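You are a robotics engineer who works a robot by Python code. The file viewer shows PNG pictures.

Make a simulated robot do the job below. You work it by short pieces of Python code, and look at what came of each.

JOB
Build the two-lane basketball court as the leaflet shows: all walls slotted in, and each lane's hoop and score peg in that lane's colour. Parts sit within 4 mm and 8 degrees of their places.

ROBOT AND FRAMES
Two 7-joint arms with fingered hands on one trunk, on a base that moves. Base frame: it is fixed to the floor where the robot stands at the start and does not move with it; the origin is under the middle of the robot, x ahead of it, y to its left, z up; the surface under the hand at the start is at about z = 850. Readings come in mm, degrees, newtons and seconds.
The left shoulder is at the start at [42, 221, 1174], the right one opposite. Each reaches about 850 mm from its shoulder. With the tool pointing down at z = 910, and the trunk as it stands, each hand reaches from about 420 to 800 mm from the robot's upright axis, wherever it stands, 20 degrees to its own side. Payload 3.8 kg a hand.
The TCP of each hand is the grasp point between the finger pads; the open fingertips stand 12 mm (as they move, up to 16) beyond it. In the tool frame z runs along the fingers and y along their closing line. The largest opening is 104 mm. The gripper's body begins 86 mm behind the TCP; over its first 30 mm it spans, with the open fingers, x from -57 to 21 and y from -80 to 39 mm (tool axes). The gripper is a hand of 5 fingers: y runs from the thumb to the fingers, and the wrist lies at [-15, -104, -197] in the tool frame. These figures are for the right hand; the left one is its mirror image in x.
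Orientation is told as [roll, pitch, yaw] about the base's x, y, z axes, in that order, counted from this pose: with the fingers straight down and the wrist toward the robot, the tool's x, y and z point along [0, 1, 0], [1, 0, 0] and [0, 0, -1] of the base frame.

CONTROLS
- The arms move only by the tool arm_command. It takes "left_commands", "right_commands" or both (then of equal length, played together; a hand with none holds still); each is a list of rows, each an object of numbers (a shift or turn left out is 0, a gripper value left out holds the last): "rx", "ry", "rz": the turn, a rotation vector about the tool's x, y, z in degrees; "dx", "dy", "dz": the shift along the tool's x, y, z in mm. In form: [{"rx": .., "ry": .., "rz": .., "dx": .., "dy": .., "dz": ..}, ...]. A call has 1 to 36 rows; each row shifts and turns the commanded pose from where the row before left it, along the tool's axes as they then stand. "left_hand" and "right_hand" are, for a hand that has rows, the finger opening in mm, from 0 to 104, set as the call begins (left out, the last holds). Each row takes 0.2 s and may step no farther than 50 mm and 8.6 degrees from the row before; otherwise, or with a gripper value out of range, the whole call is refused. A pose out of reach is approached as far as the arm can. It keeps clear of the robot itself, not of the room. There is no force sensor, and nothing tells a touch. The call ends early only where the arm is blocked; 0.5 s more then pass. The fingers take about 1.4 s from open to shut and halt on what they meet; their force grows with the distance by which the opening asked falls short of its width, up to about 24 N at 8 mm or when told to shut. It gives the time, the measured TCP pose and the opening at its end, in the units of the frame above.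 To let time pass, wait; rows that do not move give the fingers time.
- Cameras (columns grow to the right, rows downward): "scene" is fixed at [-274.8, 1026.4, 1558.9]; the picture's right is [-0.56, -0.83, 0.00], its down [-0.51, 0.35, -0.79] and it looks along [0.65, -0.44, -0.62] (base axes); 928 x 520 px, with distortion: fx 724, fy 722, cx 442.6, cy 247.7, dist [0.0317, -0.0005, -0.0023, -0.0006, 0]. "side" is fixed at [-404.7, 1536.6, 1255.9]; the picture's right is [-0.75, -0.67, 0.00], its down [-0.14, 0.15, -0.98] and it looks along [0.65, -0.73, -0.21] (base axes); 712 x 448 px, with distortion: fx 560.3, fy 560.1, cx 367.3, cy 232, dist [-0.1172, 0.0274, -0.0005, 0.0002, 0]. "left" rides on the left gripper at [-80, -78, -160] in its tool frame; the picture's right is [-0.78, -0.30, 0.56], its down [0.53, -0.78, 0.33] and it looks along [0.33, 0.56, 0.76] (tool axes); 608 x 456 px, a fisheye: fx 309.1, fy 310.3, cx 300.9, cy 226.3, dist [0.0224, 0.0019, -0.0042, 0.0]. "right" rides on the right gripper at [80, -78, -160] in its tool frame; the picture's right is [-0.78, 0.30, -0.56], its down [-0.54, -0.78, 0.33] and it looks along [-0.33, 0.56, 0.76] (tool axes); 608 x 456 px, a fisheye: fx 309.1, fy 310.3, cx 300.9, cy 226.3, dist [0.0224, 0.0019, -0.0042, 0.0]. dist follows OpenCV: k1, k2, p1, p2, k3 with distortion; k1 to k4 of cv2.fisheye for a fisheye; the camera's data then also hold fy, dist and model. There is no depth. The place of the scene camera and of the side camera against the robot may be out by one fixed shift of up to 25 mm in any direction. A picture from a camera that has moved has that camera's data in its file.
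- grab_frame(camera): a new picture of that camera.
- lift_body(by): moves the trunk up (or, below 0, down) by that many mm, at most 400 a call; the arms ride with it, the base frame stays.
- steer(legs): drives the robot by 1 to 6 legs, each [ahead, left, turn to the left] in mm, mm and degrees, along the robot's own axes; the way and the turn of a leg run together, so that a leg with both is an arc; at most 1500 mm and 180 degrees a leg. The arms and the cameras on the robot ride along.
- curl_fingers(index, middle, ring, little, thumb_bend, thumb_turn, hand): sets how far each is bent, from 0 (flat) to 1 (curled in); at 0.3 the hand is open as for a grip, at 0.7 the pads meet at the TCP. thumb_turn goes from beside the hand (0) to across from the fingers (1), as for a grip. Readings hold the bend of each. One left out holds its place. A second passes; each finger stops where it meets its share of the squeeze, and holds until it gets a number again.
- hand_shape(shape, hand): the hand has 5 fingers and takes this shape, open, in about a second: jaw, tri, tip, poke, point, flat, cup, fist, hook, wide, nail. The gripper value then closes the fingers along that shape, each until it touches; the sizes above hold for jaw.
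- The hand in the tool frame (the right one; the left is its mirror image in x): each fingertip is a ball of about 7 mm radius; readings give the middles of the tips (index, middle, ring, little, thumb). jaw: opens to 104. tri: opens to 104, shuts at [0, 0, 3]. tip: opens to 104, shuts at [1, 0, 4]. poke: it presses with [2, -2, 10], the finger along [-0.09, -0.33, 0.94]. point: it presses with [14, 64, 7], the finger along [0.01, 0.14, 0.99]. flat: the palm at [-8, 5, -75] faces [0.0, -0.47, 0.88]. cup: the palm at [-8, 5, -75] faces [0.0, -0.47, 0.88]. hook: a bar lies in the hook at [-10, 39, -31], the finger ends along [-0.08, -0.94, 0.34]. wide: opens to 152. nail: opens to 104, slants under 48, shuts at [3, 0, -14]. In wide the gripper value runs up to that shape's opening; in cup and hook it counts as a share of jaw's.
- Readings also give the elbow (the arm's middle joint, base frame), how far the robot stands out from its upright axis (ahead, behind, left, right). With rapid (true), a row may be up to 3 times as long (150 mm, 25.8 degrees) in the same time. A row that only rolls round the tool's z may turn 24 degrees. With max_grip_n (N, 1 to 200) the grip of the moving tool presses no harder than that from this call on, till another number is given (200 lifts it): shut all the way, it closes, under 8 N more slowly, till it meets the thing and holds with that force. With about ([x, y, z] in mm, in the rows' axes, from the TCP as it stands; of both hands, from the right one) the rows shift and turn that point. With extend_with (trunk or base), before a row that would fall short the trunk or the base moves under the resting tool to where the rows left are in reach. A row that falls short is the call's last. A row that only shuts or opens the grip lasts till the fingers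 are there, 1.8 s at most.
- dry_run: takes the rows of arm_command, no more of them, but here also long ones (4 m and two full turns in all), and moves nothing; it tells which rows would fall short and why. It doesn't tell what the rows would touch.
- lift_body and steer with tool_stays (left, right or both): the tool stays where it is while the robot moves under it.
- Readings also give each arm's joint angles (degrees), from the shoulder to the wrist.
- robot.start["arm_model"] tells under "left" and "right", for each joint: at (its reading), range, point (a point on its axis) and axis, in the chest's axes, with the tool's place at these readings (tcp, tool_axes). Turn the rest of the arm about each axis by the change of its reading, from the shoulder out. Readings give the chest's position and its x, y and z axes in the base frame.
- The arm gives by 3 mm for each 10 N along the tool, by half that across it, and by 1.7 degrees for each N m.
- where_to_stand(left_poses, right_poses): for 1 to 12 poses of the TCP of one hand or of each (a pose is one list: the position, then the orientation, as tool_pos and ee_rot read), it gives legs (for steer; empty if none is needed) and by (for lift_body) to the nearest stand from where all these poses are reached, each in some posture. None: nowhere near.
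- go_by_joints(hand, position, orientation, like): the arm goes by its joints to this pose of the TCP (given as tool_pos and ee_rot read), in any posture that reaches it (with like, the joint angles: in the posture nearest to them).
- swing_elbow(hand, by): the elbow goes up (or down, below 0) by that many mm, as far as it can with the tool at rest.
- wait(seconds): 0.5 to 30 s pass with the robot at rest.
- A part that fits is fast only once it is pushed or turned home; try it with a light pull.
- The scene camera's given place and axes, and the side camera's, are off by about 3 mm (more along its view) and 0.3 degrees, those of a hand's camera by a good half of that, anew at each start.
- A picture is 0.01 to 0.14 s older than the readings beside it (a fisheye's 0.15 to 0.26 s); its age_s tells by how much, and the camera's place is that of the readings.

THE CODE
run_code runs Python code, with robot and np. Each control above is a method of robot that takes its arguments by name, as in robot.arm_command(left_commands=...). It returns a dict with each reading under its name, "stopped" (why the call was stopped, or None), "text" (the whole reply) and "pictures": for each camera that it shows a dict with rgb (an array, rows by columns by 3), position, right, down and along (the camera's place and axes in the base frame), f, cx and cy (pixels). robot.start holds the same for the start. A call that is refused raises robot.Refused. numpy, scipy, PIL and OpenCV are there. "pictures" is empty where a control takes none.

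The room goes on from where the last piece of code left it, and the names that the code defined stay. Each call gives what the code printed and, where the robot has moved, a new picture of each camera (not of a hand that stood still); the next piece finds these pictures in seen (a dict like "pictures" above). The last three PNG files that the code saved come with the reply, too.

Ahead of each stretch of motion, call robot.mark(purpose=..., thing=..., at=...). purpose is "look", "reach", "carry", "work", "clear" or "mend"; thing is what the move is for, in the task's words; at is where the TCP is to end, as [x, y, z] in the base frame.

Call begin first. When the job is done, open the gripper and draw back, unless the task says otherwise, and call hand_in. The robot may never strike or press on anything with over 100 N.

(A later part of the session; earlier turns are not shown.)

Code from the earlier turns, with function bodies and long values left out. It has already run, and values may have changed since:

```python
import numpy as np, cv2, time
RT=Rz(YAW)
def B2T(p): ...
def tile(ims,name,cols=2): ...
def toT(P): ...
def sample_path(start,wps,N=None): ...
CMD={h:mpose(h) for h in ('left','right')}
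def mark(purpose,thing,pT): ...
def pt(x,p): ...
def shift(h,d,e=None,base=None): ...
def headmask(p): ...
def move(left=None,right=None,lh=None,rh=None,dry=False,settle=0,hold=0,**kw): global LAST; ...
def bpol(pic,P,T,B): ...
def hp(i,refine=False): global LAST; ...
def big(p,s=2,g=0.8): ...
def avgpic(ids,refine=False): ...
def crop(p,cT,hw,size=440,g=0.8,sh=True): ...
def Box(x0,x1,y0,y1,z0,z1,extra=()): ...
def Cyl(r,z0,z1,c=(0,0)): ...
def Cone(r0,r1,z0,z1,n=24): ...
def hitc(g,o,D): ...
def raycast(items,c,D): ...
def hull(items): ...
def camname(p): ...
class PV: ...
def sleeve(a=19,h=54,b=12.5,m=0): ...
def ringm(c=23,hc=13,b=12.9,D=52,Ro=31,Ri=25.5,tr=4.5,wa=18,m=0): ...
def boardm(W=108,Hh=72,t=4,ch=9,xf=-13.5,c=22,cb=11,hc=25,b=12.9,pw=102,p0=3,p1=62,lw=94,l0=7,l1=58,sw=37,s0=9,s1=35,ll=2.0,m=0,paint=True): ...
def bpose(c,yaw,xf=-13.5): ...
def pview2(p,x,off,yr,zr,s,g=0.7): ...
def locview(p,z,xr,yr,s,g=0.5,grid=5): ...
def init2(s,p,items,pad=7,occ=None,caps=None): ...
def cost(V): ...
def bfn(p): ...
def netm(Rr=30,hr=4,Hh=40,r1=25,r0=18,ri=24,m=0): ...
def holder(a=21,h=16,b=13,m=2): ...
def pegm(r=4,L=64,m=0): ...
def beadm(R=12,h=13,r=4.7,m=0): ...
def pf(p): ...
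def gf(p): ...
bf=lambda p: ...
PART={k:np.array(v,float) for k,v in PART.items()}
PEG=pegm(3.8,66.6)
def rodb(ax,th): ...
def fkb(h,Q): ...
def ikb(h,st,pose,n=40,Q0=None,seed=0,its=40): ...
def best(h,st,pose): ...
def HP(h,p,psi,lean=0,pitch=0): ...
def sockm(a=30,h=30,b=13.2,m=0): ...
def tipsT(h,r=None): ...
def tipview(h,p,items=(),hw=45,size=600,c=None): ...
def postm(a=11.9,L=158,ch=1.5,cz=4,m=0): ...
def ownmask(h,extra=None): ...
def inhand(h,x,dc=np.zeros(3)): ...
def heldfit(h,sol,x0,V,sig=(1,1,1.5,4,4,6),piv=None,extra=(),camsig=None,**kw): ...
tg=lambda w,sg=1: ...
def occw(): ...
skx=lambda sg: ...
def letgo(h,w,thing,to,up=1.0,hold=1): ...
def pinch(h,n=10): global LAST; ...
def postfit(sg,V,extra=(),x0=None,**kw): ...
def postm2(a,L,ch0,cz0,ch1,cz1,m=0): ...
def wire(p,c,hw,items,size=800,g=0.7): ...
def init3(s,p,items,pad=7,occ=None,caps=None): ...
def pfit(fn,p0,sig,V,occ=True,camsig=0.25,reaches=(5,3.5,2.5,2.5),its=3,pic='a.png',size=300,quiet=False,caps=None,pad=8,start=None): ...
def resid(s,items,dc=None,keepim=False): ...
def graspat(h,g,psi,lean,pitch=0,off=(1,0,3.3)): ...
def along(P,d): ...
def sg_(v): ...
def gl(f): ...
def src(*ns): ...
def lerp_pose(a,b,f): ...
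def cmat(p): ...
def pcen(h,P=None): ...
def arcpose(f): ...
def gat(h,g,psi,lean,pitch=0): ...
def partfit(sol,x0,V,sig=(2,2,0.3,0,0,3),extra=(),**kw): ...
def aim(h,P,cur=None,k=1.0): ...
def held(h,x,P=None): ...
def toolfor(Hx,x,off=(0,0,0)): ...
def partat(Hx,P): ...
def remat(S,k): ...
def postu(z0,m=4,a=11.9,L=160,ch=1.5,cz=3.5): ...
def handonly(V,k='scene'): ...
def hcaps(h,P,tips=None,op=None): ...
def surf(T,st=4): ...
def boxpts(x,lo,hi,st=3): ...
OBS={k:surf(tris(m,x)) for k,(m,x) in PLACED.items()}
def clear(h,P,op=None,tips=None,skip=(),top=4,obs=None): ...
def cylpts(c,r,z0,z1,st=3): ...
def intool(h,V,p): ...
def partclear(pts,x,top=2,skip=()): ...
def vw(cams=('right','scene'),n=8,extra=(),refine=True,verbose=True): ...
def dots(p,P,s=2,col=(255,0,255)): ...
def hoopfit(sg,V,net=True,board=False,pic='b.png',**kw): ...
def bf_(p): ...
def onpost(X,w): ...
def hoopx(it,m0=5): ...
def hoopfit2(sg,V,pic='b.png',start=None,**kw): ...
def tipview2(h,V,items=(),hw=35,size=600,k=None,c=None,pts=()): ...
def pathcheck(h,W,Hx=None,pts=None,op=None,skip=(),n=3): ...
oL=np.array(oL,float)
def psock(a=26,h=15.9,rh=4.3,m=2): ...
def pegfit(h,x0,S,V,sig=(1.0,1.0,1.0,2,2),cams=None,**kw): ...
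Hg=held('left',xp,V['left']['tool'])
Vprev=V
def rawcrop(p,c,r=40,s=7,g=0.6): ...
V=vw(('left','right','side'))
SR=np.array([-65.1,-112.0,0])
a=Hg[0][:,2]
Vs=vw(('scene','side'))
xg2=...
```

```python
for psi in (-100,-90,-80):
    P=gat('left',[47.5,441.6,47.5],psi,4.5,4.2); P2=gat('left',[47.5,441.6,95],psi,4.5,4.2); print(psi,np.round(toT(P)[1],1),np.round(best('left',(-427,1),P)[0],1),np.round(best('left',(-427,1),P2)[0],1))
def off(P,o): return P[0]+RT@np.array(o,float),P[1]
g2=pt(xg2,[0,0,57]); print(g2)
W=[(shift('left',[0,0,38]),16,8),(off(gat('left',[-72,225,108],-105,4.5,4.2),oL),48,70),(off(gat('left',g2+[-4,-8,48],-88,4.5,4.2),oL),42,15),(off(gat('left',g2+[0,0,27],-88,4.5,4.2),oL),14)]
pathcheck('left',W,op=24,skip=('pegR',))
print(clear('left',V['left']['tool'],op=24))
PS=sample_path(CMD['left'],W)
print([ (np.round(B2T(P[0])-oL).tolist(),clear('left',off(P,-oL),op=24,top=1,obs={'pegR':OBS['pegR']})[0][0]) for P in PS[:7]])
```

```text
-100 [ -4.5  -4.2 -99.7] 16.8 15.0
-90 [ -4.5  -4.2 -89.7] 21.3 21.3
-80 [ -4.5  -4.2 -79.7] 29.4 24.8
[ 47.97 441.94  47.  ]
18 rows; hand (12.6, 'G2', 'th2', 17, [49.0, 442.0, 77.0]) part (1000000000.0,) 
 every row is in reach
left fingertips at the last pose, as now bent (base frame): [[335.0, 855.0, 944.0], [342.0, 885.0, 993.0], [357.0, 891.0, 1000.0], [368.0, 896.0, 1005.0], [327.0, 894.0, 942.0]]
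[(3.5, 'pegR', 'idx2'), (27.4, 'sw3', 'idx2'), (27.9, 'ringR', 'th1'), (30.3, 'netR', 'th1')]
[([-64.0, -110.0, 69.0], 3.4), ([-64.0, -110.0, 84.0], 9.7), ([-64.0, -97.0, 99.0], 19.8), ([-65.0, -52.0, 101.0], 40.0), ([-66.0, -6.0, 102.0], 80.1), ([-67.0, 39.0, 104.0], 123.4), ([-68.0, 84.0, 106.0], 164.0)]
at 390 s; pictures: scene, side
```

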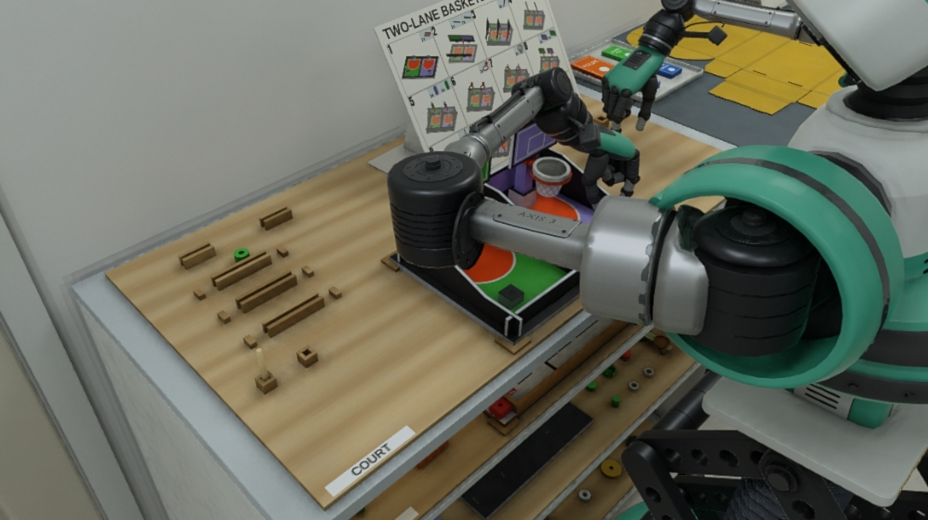

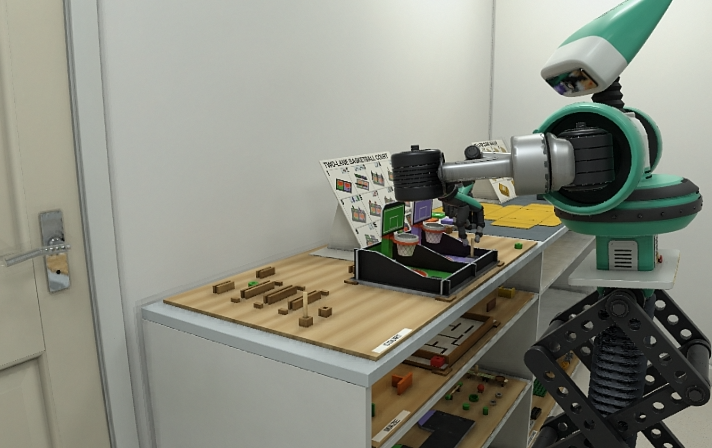

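```python
W[0]=(shift('left',[-1,-2.5,38]),16,8)
mark('reach','second score peg',g2)
r=move(left=W,settle=2)
V=vw(('left','scene','side'))
xg2b=partfit(PEG,xg2,V,sig=(2,2,0.2,1.5,1.5,0),extra=[(holder(a=19,b=10),np.array([47.5,441.6,-10,0,0,0.]))],occ=occw(),pic='b.png')
print(intool('left',V,pt(xg2b,[0,0,57])),pt(xg2b,[0,0,57]))
tile([tipview2('left',V,[(PEG,xg2b)],hw=55)],'a.png',1)
```

```text
20 rows t 394.7 stopped None chest [-66.9, 358.6, 1178.5] base [-65.7, 360.6, 10.0]
  left T [ 52.  439.4  78.4] [ -4.   -4.2 -88.2] off cmd [ 1.4  2.2 -1.1] [ 0.5 -0.  -0.5] open 24.6 q [88, 66, -85, 56, 129, -96, -96]
  elbows [[-241.0, 472.0, 287.0]]
left cam refit [-1.75  1.64 -0.46  0.04 -0.02 -0.21  0.45] 124 of 133 med px 0.07
    left tool [ 49.17 440.79  76.59] [ -4.13  -4.02 -88.31] minus cmd [-1.46  3.58 -2.97]
scene cam refit [-1.25 -0.09 -0.19 -0.01  0.01 -0.02  0.22] 187 of 234 med px 0.07
   steps [0.76, 0.51, 0.88, 0.13]
 part [46.81, 441.64, -9.99, -0.57, 0.75, 0.0] sd [0.69, 0.8, 0.2, 0.71, 0.62, 0.0] {'left': (1347, 5.9), 'side': (498, 8.1)} {'left': [0.1, 1.0, -0.4], 'side': [-0.6, -0.7, 0.2]}
[ 0.55 -3.53 29.46] [ 47.56 442.2   47.  ]
at 395 s; pictures: scene, left, side, b.png, a.png
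```

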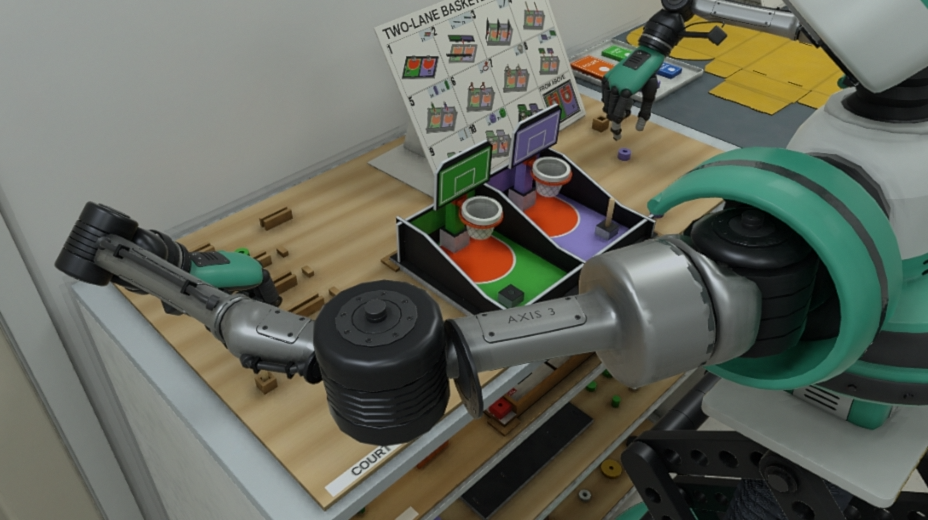

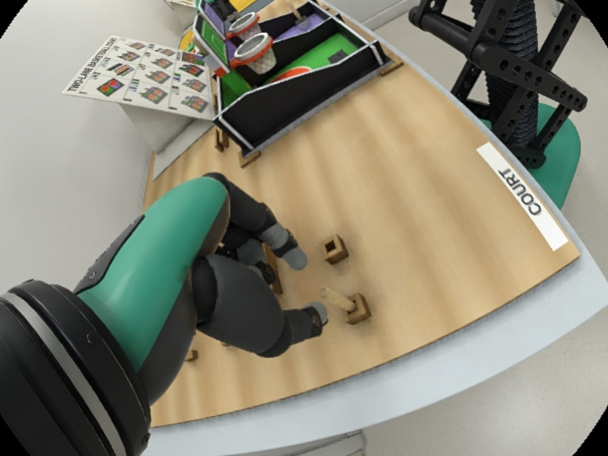

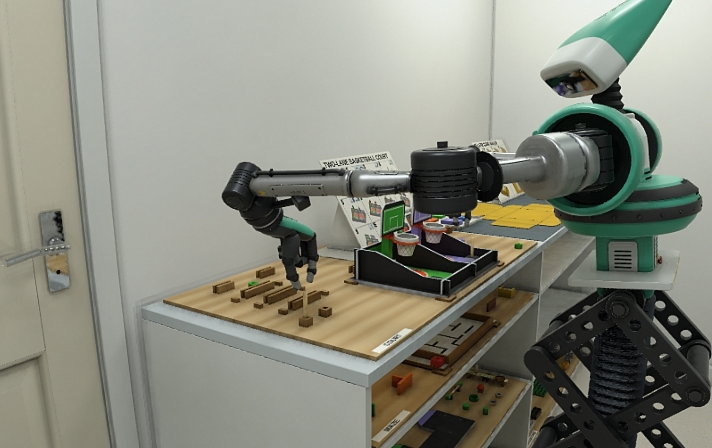

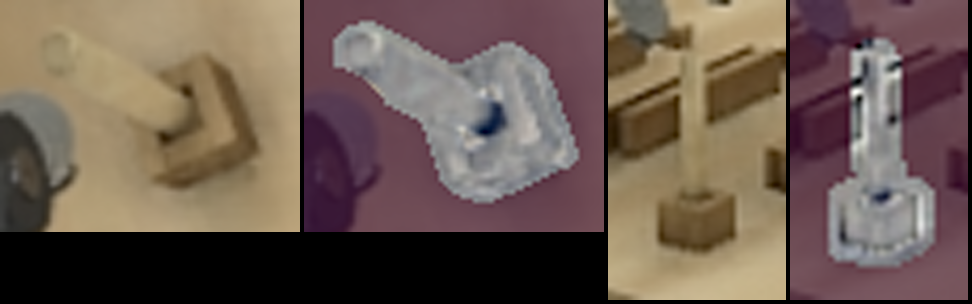

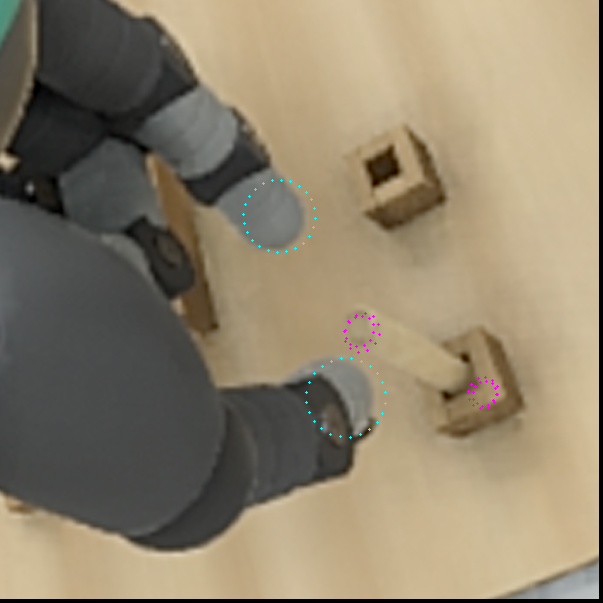

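```python
xg2c=xg2b-np.r_[pfit.DC['left'][:2],0,0,0,0]
g=pt(xg2c,[0,0,57]); print(g)
P=gat('left',g,-88,4.3,4.2)
r=move(left=[(aim('left',P,V['left']['tool']),12)],settle=2)
V=vw(('left','side'))
print(intool('left',V,g))
tile([tipview2('left',V,[(PEG,xg2c)])],'a.png',1)
```

```text
[ 47.47 441.19  47.  ]
6 rows t 396.0 stopped None chest [-67.0, 358.6, 1178.5] base [-65.7, 360.7, 10.0]
  left T [ 51.8 438.1  51.4] [ -4.6  -4.5 -87.2] off cmd [ 2.3  0.3 -1.9] [ 0.1 -0.1 -0.2] open 24.6 q [85, 65, -85, 54, 129, -94, -98]
  elbows [[-238.0, 472.0, 277.0]]
left cam refit [-1.91  1.14 -0.92  0.08  0.09 -0.08  0.34] 92 of 103 med px 0.07
    left tool [ 48.62 441.17  49.84] [ -4.69  -4.38 -87.21] minus cmd [-0.85  3.29 -3.49]
[-0.92 -0.29  2.91]
at 396 s; pictures: scene, left, side, a.png
```

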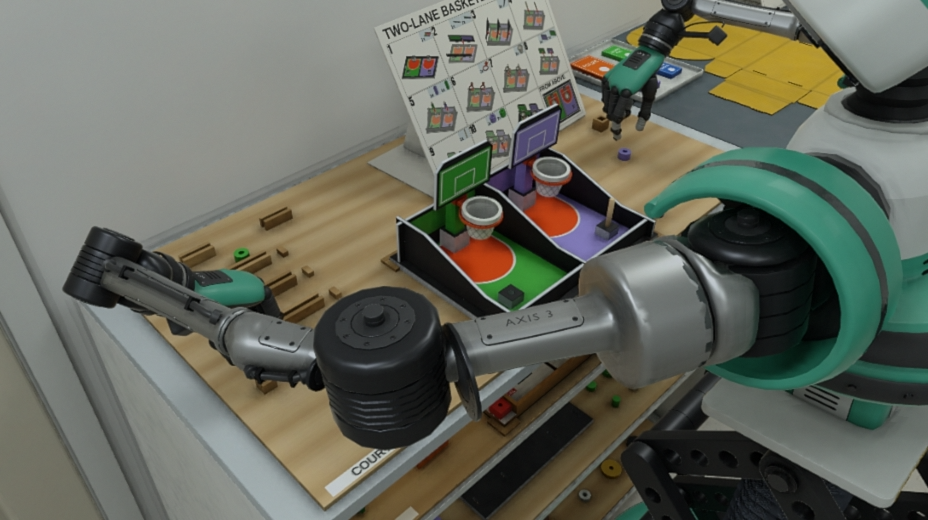

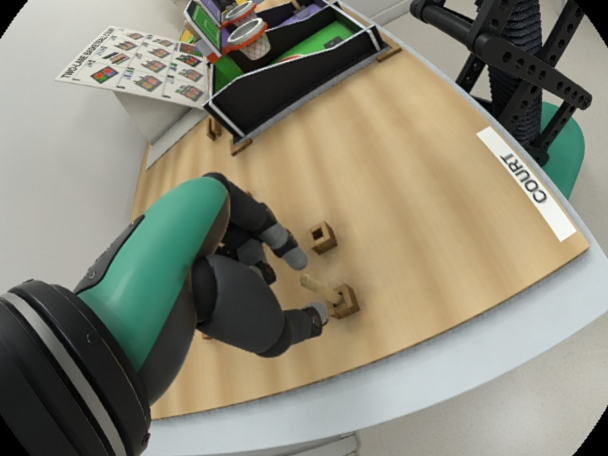

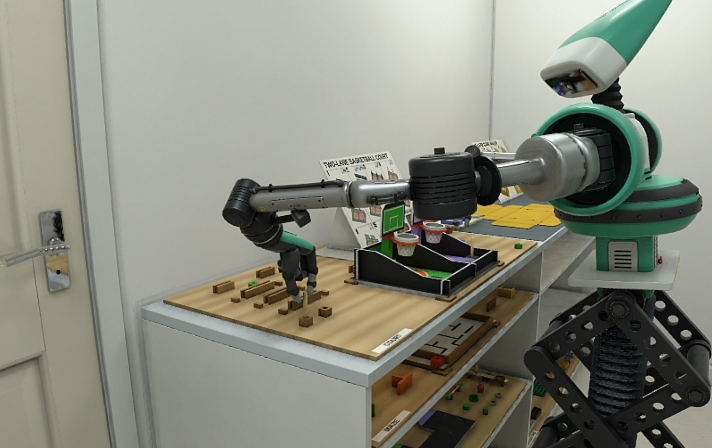

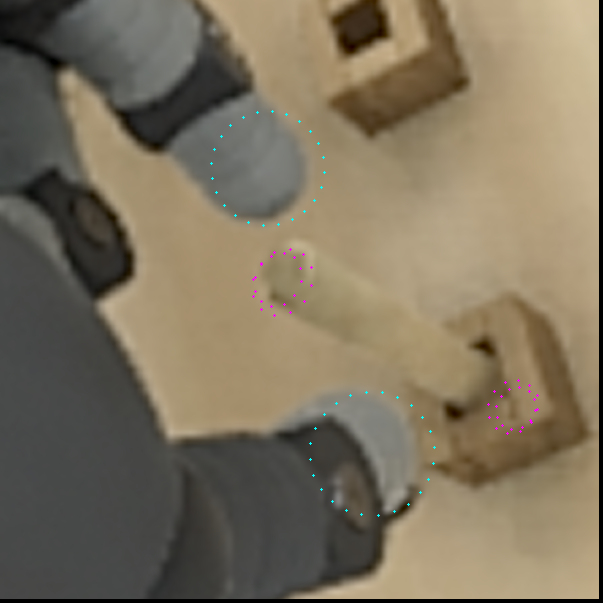

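```python
r=move(left=[(along(CMD['left'],[-1.2,0.5,0]),3)],settle=1)
r=pinch('left',5.5)
V=vw(('left','side'))
tile([tipview2('left',V,[(PEG,xg2c)]),tipview2('left',V,[(PEG,xg2c)],k='side',hw=60,c=[47,441,30])],'a.png',2)
```

```text
2 rows t 396.7 stopped None chest [-66.9, 358.6, 1178.5] base [-65.7, 360.7, 10.0]
  left T [ 50.1 438.8  51.2] [ -4.6  -4.5 -87.1] off cmd [ 1.8  1.5 -2.2] [ 0.1 -0.1 -0.1] open 24.6 q [85, 65, -85, 55, 129, -94, -97]
  elbows [[-242.0, 471.0, 275.0]]
 pinch t 398.2 open 1.3 [[-1.0, 8.4, 5.3], [8.6, -4.6, -51.4], [24.8, -7.1, -59.2], [35.9, -8.7, -64.5], [0.0, -10.5, 3.2]] None
left cam refit [-1.44  0.72 -0.61  0.03  0.06 -0.17  0.36] 94 of 103 med px 0.08
    left tool [ 47.3  440.42  50.2 ] [ -4.65  -4.38 -87.19] minus cmd [-1.    3.09 -3.26]
at 398 s; pictures: scene, left, side, a.png
```

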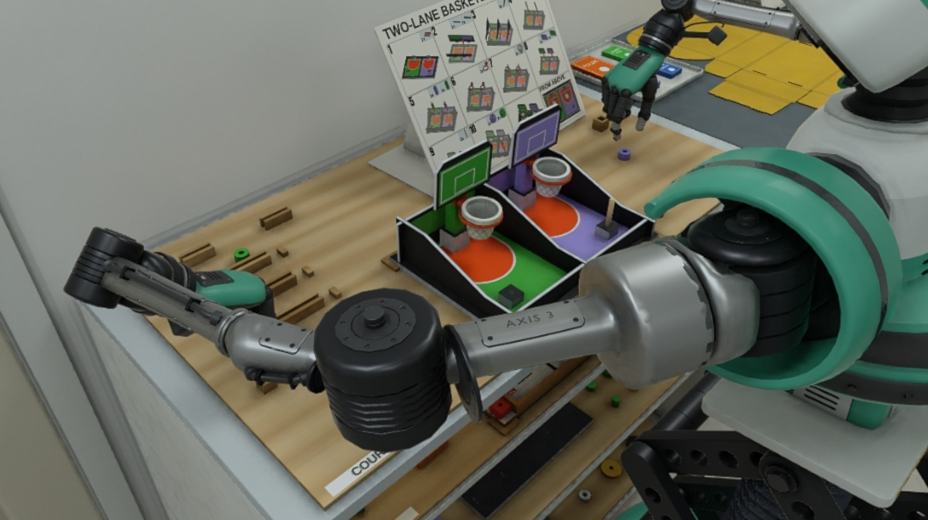

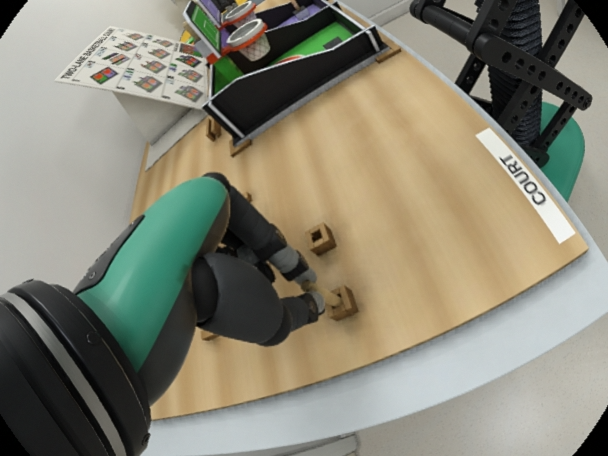

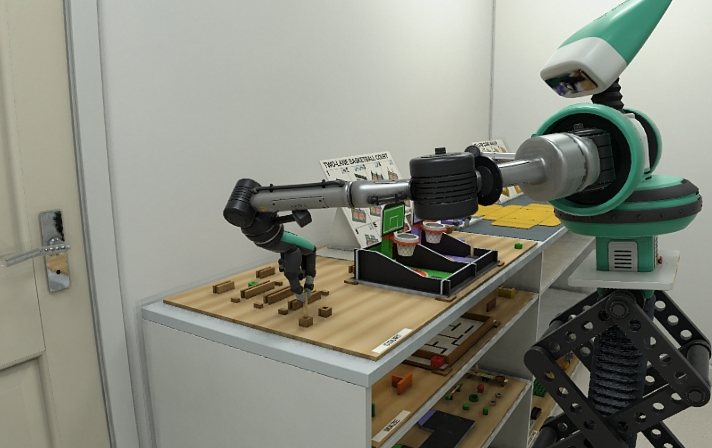

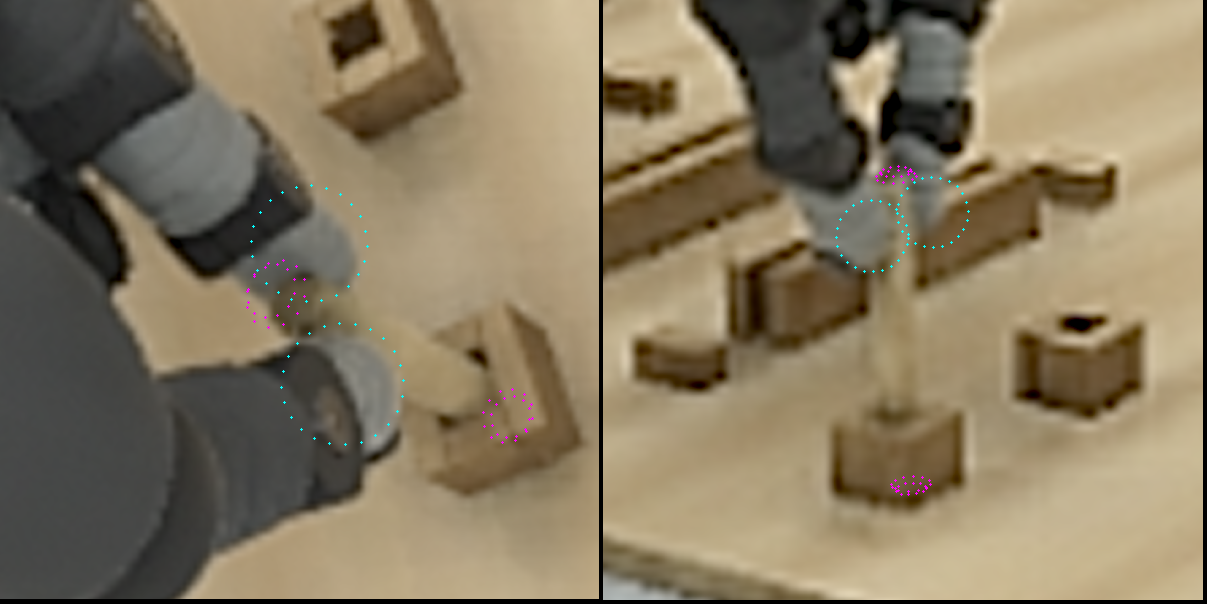

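```python
r=robot.grab_frame(camera='left'); print({k:r[k] for k in r if 'left' in k and k!='pictures'})
V=vw(('left','side','scene'),n=16)
x=partfit(PEG,xg2c,V,sig=(2,2,0.2,4,4,0),extra=[(holder(a=19,b=10),np.array([47.5,441.6,-10,0,0,0.]))],occ=occw(),pic='b.png')
print(intool('left',V,pt(x,[0,0,57])),pt(x,[0,0,57]))
tile([rawcrop(Vprev['left'],(310,285),r=35,s=8),rawcrop(V['left'],(310,285),r=35,s=8)],'a.png',2)
```

```text
{}
left cam refit [-1.45  0.72 -0.62  0.03  0.05 -0.17  0.36] 94 of 103 med px 0.09
    left tool [ 47.29 440.42  50.2 ] [ -4.64  -4.38 -87.19] minus cmd [-1.01  3.09 -3.26]
scene cam refit [-1.28 -0.07 -0.18 -0.01  0.01 -0.02  0.22] 189 of 234 med px 0.06
   steps [0.99, 2.31, 1.01, 0.4, 1.04, 1.56, 1.35]
 part [47.09, 441.99, -10.0, -1.2, -0.65, 0.0] sd [0.63, 0.81, 0.2, 0.68, 0.56, 0.0] {'left': (1375, 6.4), 'side': (406, 7.3)} {'left': [0.8, 1.1, -0.6], 'side': [-0.6, -0.7, 0.3]}
[-0.46 -3.03  3.04] [ 46.44 443.18  46.98]
at 398 s; pictures: b.png, a.png
```

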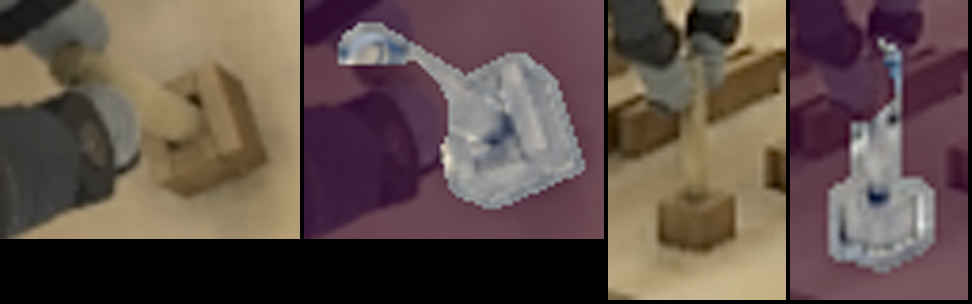

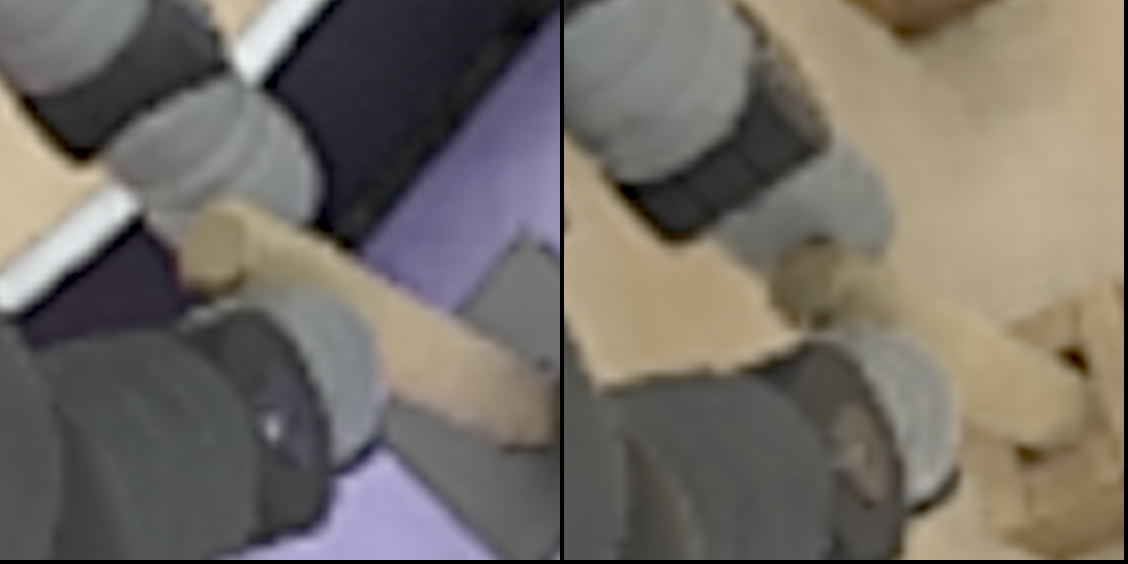

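```python
mark('carry','second score peg',[-65.2,112.2,60])
Vp=V
r=move(left=[(shift('left',[0,0,9]),4.5)],settle=1); print(r['left_fingertips'])
V=vw(('left','side'))
tile([rawcrop(Vp['left'],(315,288),r=35,s=8),rawcrop(V['left'],(315,288),r=35,s=8),crop(Vp['side'],[47,441,30],50,size=400),crop(V['side'],[47,441,30],50,size=400)],'a.png',2)
```

```text
3 rows t 399.0 stopped None chest [-67.0, 358.5, 1178.5] base [-65.7, 360.7, 10.0]
  left T [ 51.  439.2  60.7] [ -4.6  -4.5 -87.1] off cmd [ 2.7  1.9 -1.7] [ 0.1 -0.1 -0.1] open 0.2 q [86, 65, -84, 55, 129, -94, -96]
  elbows [[-244.0, 474.0, 281.0]]
[[-2.5, 8.1, 4.1], [8.7, -3.0, -56.7], [25.2, -5.3, -62.6], [35.9, -5.9, -69.4], [0.0, -10.5, 3.2]]
left cam refit [-2.1   1.05 -2.31  0.13  0.11 -0.14  0.37] 107 of 115 med px 0.09
    left tool [ 47.78 441.1   57.15] [ -4.68  -4.25 -87.19] minus cmd [-0.52  3.78 -5.3 ]
at 399 s; pictures: scene, left, side, a.png
```

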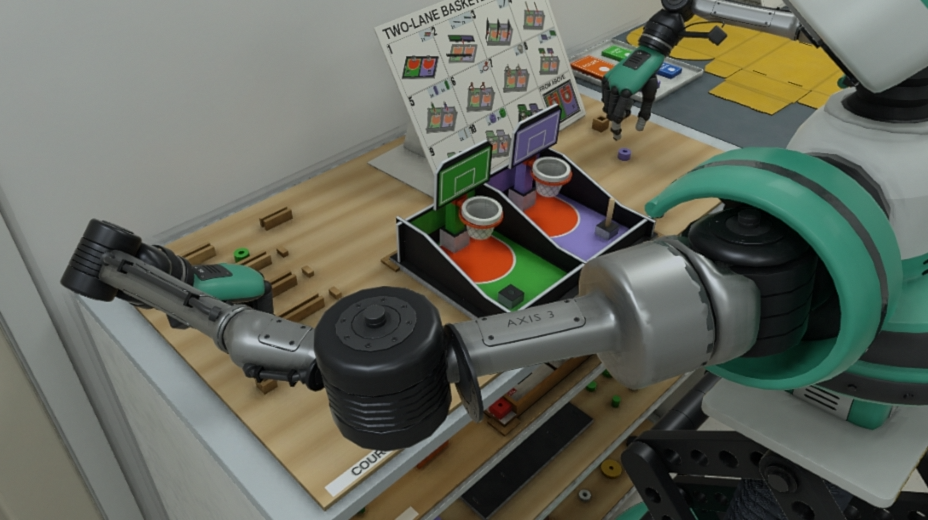

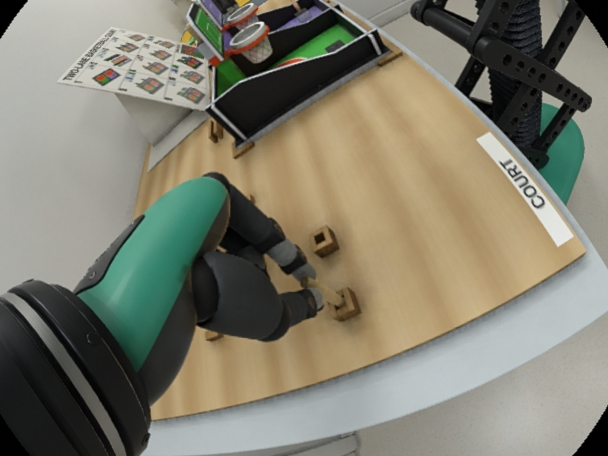

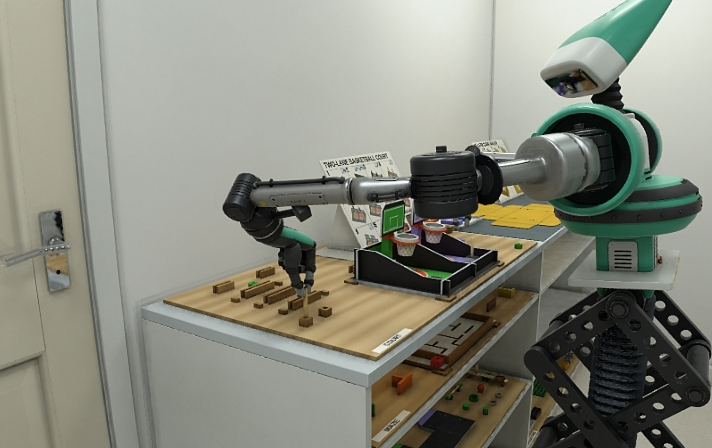

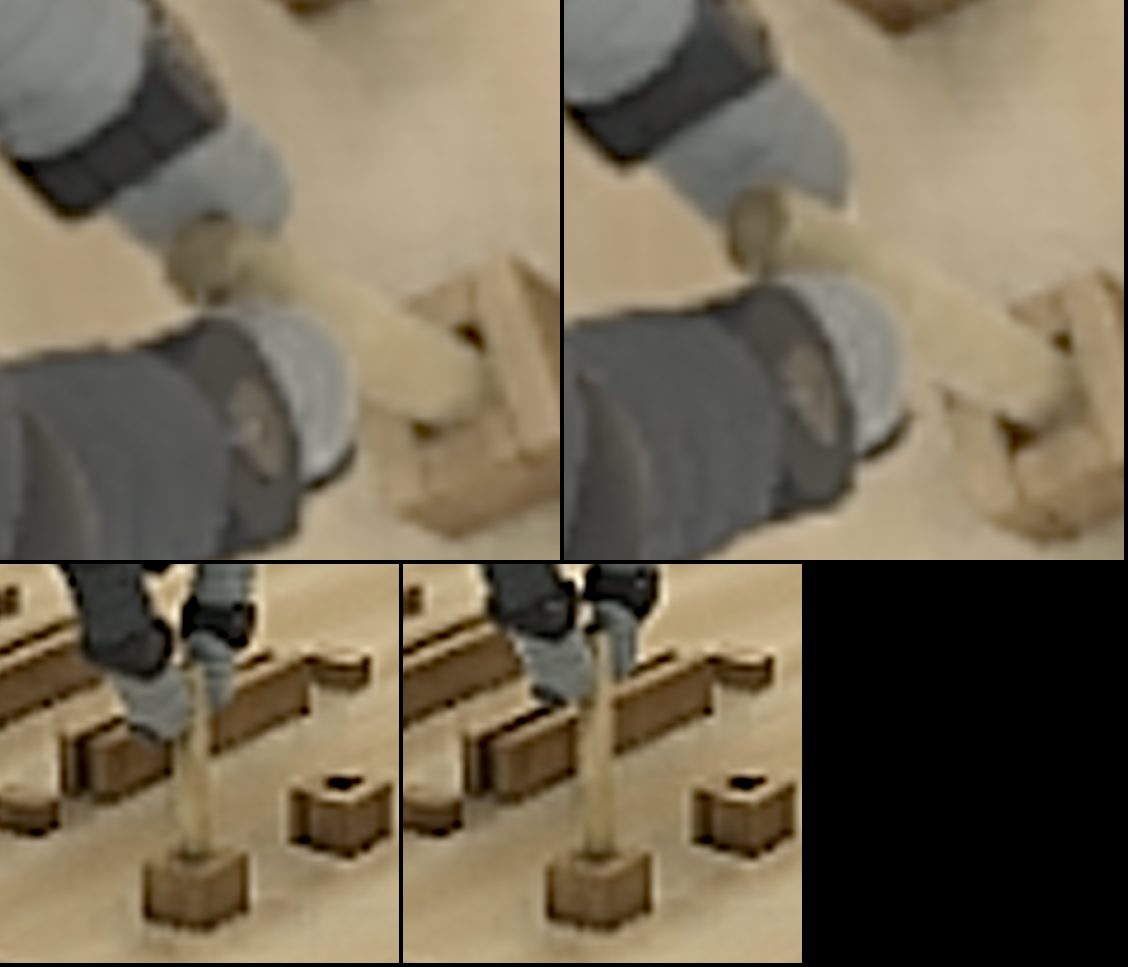

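```python
Vp=V
r=robot.wait(seconds=2); LAST=r; print(r['left_gripper_width'],r['left_fingertips']); print([k for k in r if 'left' in k]); print({k:r[k] for k in r if 'left' in k and ('bend' in k or 'curl' in k or 'finger' in k)})
V=vw(('left','side'))
tile([rawcrop(Vp['left'],(315,288),r=35,s=8),rawcrop(V['left'],(315,288),r=35,s=8),crop(Vp['side'],[47,441,30],50,size=400),crop(V['side'],[47,441,30],50,size=400)],'a.png',2)
```

```text
0.2 [[-0.5, 7.3, 5.1], [8.9, -2.0, -57.5], [25.0, -4.5, -63.8], [35.9, -5.9, -69.4], [-1.4, -10.0, 2.6]]
['left_tool_pos', 'left_ee_rot', 'left_gripper_width', 'left_shape', 'left_bend', 'left_fingertips', 'left_joint angles', 'left_elbow', 'trunk travel left (down, up)']
{'left_bend': [0.66, 1.0, 1.0, 1.0, 0.69, 1.0], 'left_fingertips': [[-0.5, 7.3, 5.1], [8.9, -2.0, -57.5], [25.0, -4.5, -63.8], [35.9, -5.9, -69.4], [-1.4, -10.0, 2.6]]}
left cam refit [-2.23  0.3  -0.8   0.05  0.03 -0.16  0.35] 107 of 115 med px 0.08
    left tool [ 47.78 440.22  58.91] [ -4.63  -4.37 -87.22] minus cmd [-0.52  2.89 -3.54]
at 401 s; pictures: scene, side, a.png
```

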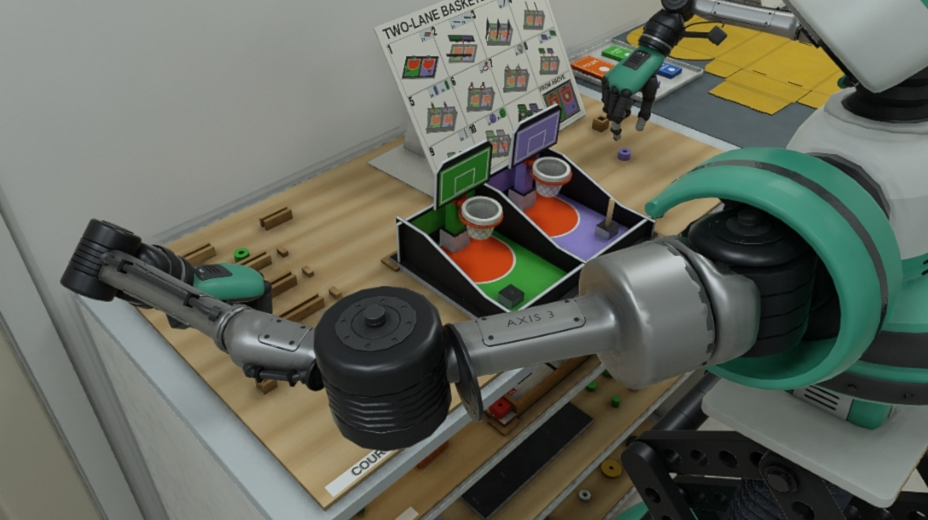

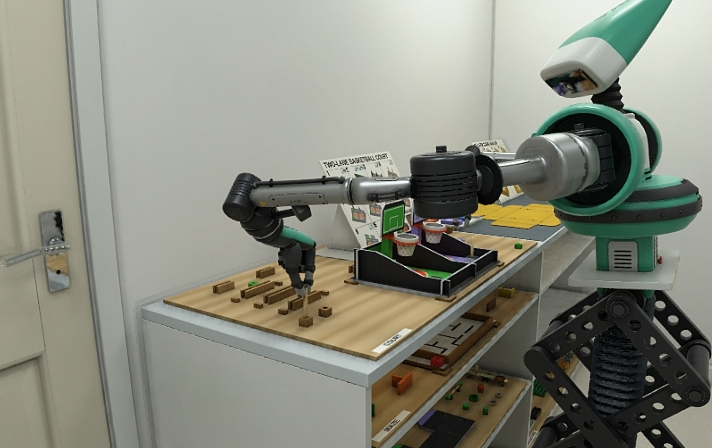

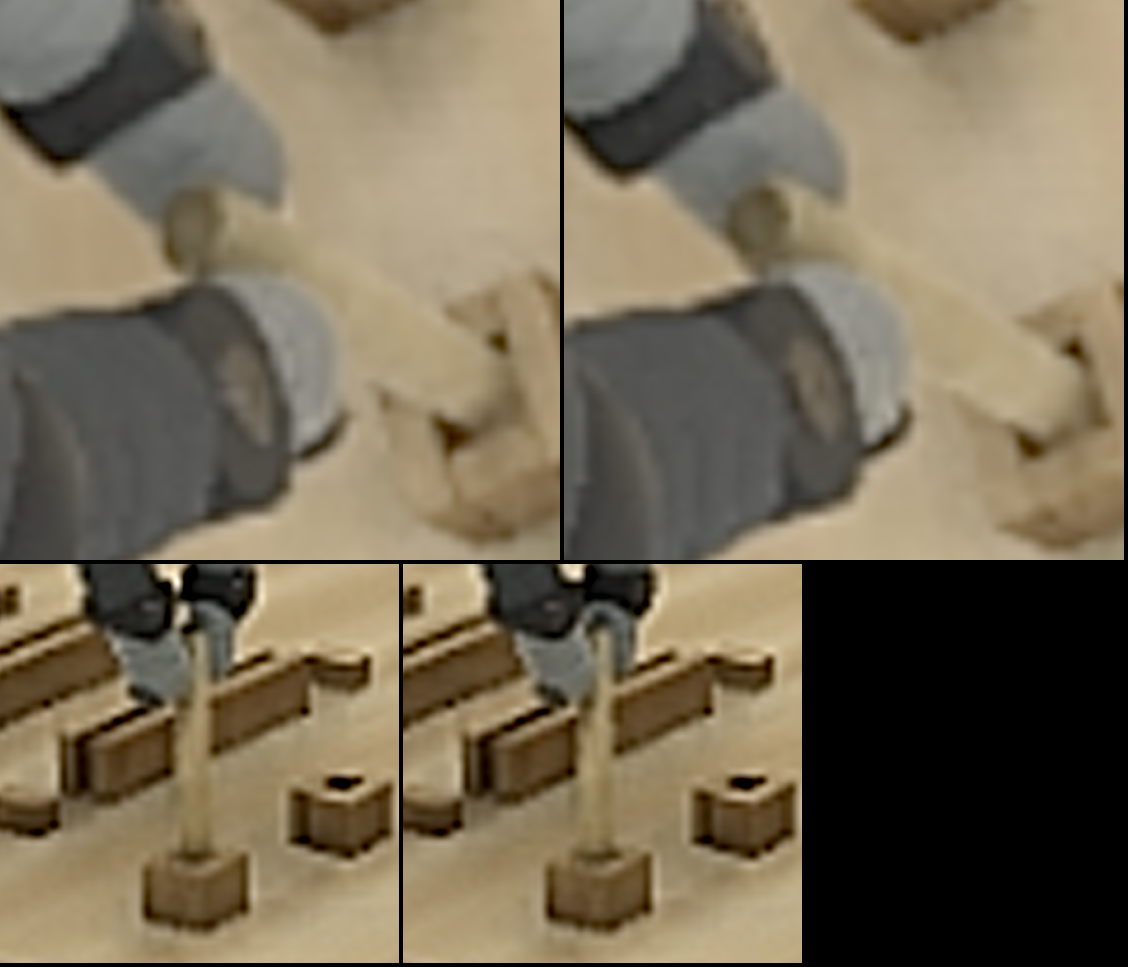

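```python
Vp=V
r=robot.wait(seconds=2); LAST=r; print(r['left_gripper_width'],r['left_fingertips'],r['left_bend'])
V=vw(('left','side'),n=16)
a=rawcrop(Vp['left'],(310,280),r=40,s=7); b=rawcrop(V['left'],(310,280),r=40,s=7)
tile([b,np.clip(128+4*(b.astype(float)-a),0,255)],'a.png',2)
```

```text
0.2 [[-0.5, 7.3, 5.1], [9.3, -3.7, -54.6], [25.8, -6.7, -61.0], [36.4, -7.0, -66.7], [-1.2, -10.9, 3.7]] [0.65, 0.97, 0.99, 1.0, 0.7, 1.0]
left cam refit [-2.35  0.37 -0.74  0.05  0.03 -0.15  0.35] 107 of 115 med px 0.08
    left tool [ 47.69 440.33  58.97] [ -4.63  -4.36 -87.21] minus cmd [-0.61  3.   -3.49]
at 403 s; pictures: scene, side, a.png
```

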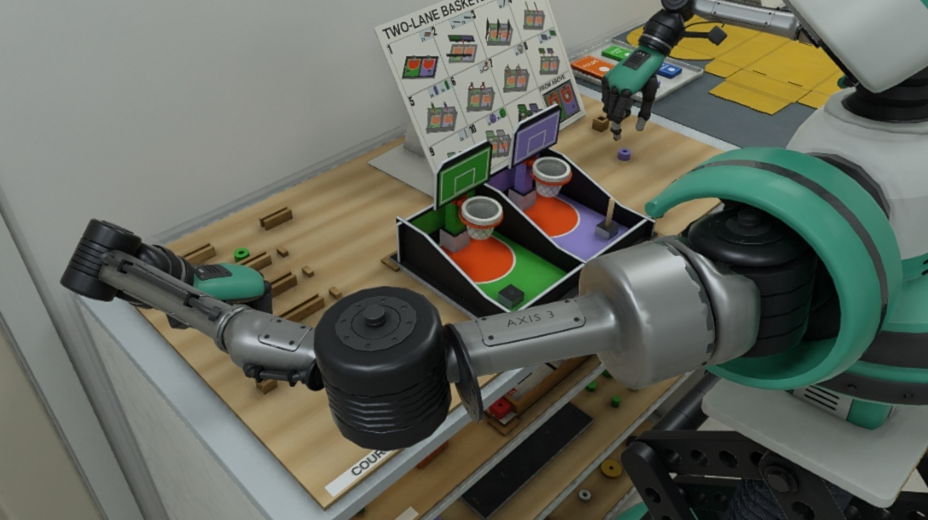

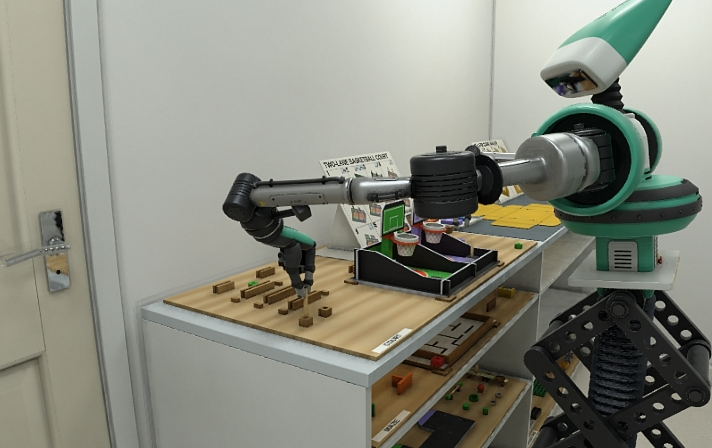

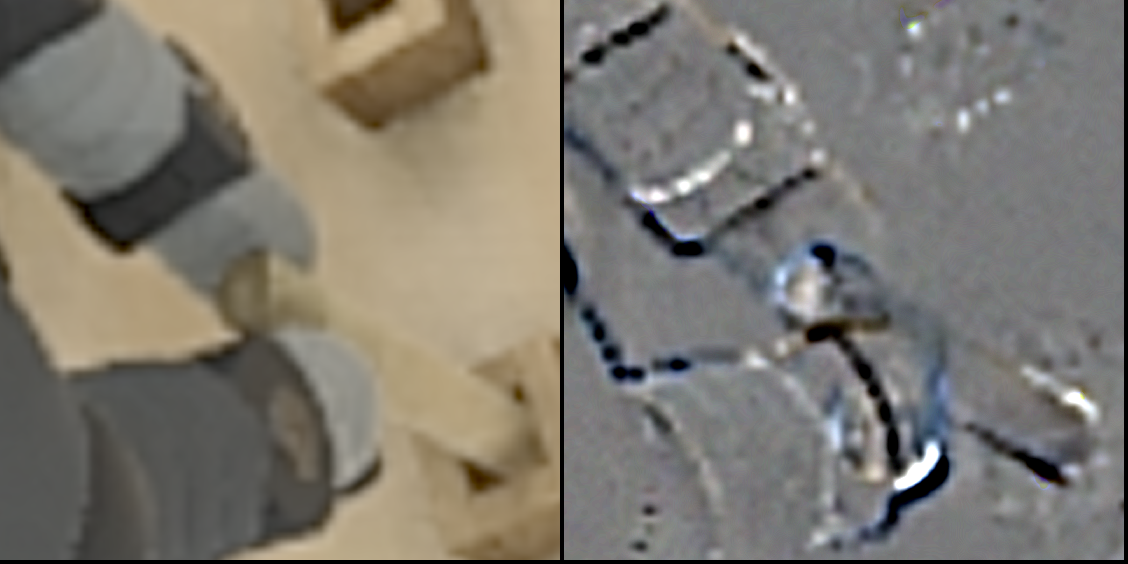

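```python
mark('mend','second score peg',B2T(shift('left',[0,0,-9])[0]))
r=move(left=[(shift('left',[0,0,-9]),5)],settle=1)
r=robot.arm_command(left_commands=[{}],left_hand=20); LAST=r; print(r['left_gripper_width'],r['left_fingertips'])
V=vw(('left','side'),n=16)
x=partfit(PEG,xg2c,V,sig=(1,1,0.2,4,4,0),extra=[(holder(a=19,b=10),np.array([47.5,441.6,-10,0,0,0.]))],occ=occw(),pic='b.png')
print(intool('left',V,pt(x,[0,0,57])),intool('left',V,pt(x,[0,0,57])-pfit.DC['left']),pt(x,[0,0,57]))
tile([tipview2('left',V,[(PEG,x)]),tipview2('left',V,[(PEG,x)],k='side',hw=60,c=[47,441,30])],'a.png',2)
```

```text
3 rows t 403.7 stopped None chest [-66.9, 358.6, 1178.5] base [-65.7, 360.7, 10.0]
  left T [ 48.3 439.1  52.1] [ -4.6  -4.5 -87.2] off cmd [ 0.   1.7 -1.3] [ 0.1 -0.1 -0.2] open 0.2 q [85, 65, -84, 55, 129, -94, -97]
  elbows [[-242.0, 474.0, 281.0]]
21.6 [[0.0, 18.6, 4.1], [9.5, -4.9, -47.9], [25.3, -6.0, -55.9], [35.7, -7.5, -62.2], [0.8, -17.6, 2.7]]
left cam refit [-2.48  1.15 -0.87  0.07  0.15 -0.09  0.37] 94 of 103 med px 0.07
    left tool [ 46.74 440.33  49.89] [ -4.73  -4.34 -87.22] minus cmd [-1.56  3.01 -3.57]
   steps [1.78, 0.51, 0.91, 0.27, 0.16]
 part [47.86, 441.28, -9.99, 0.65, 0.15, 0.0] sd [0.48, 0.62, 0.2, 0.61, 0.45, 0.0] {'left': (1537, 5.4), 'side': (434, 7.1)} {'left': [0.6, 1.6, -0.5], 'side': [-0.7, -0.8, 0.3]}
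[ 1.51 -0.46  2.74] [0.78 1.17 2.43] [ 48.   440.64  47.01]
at 405 s; pictures: scene, left, side, b.png, a.png
```

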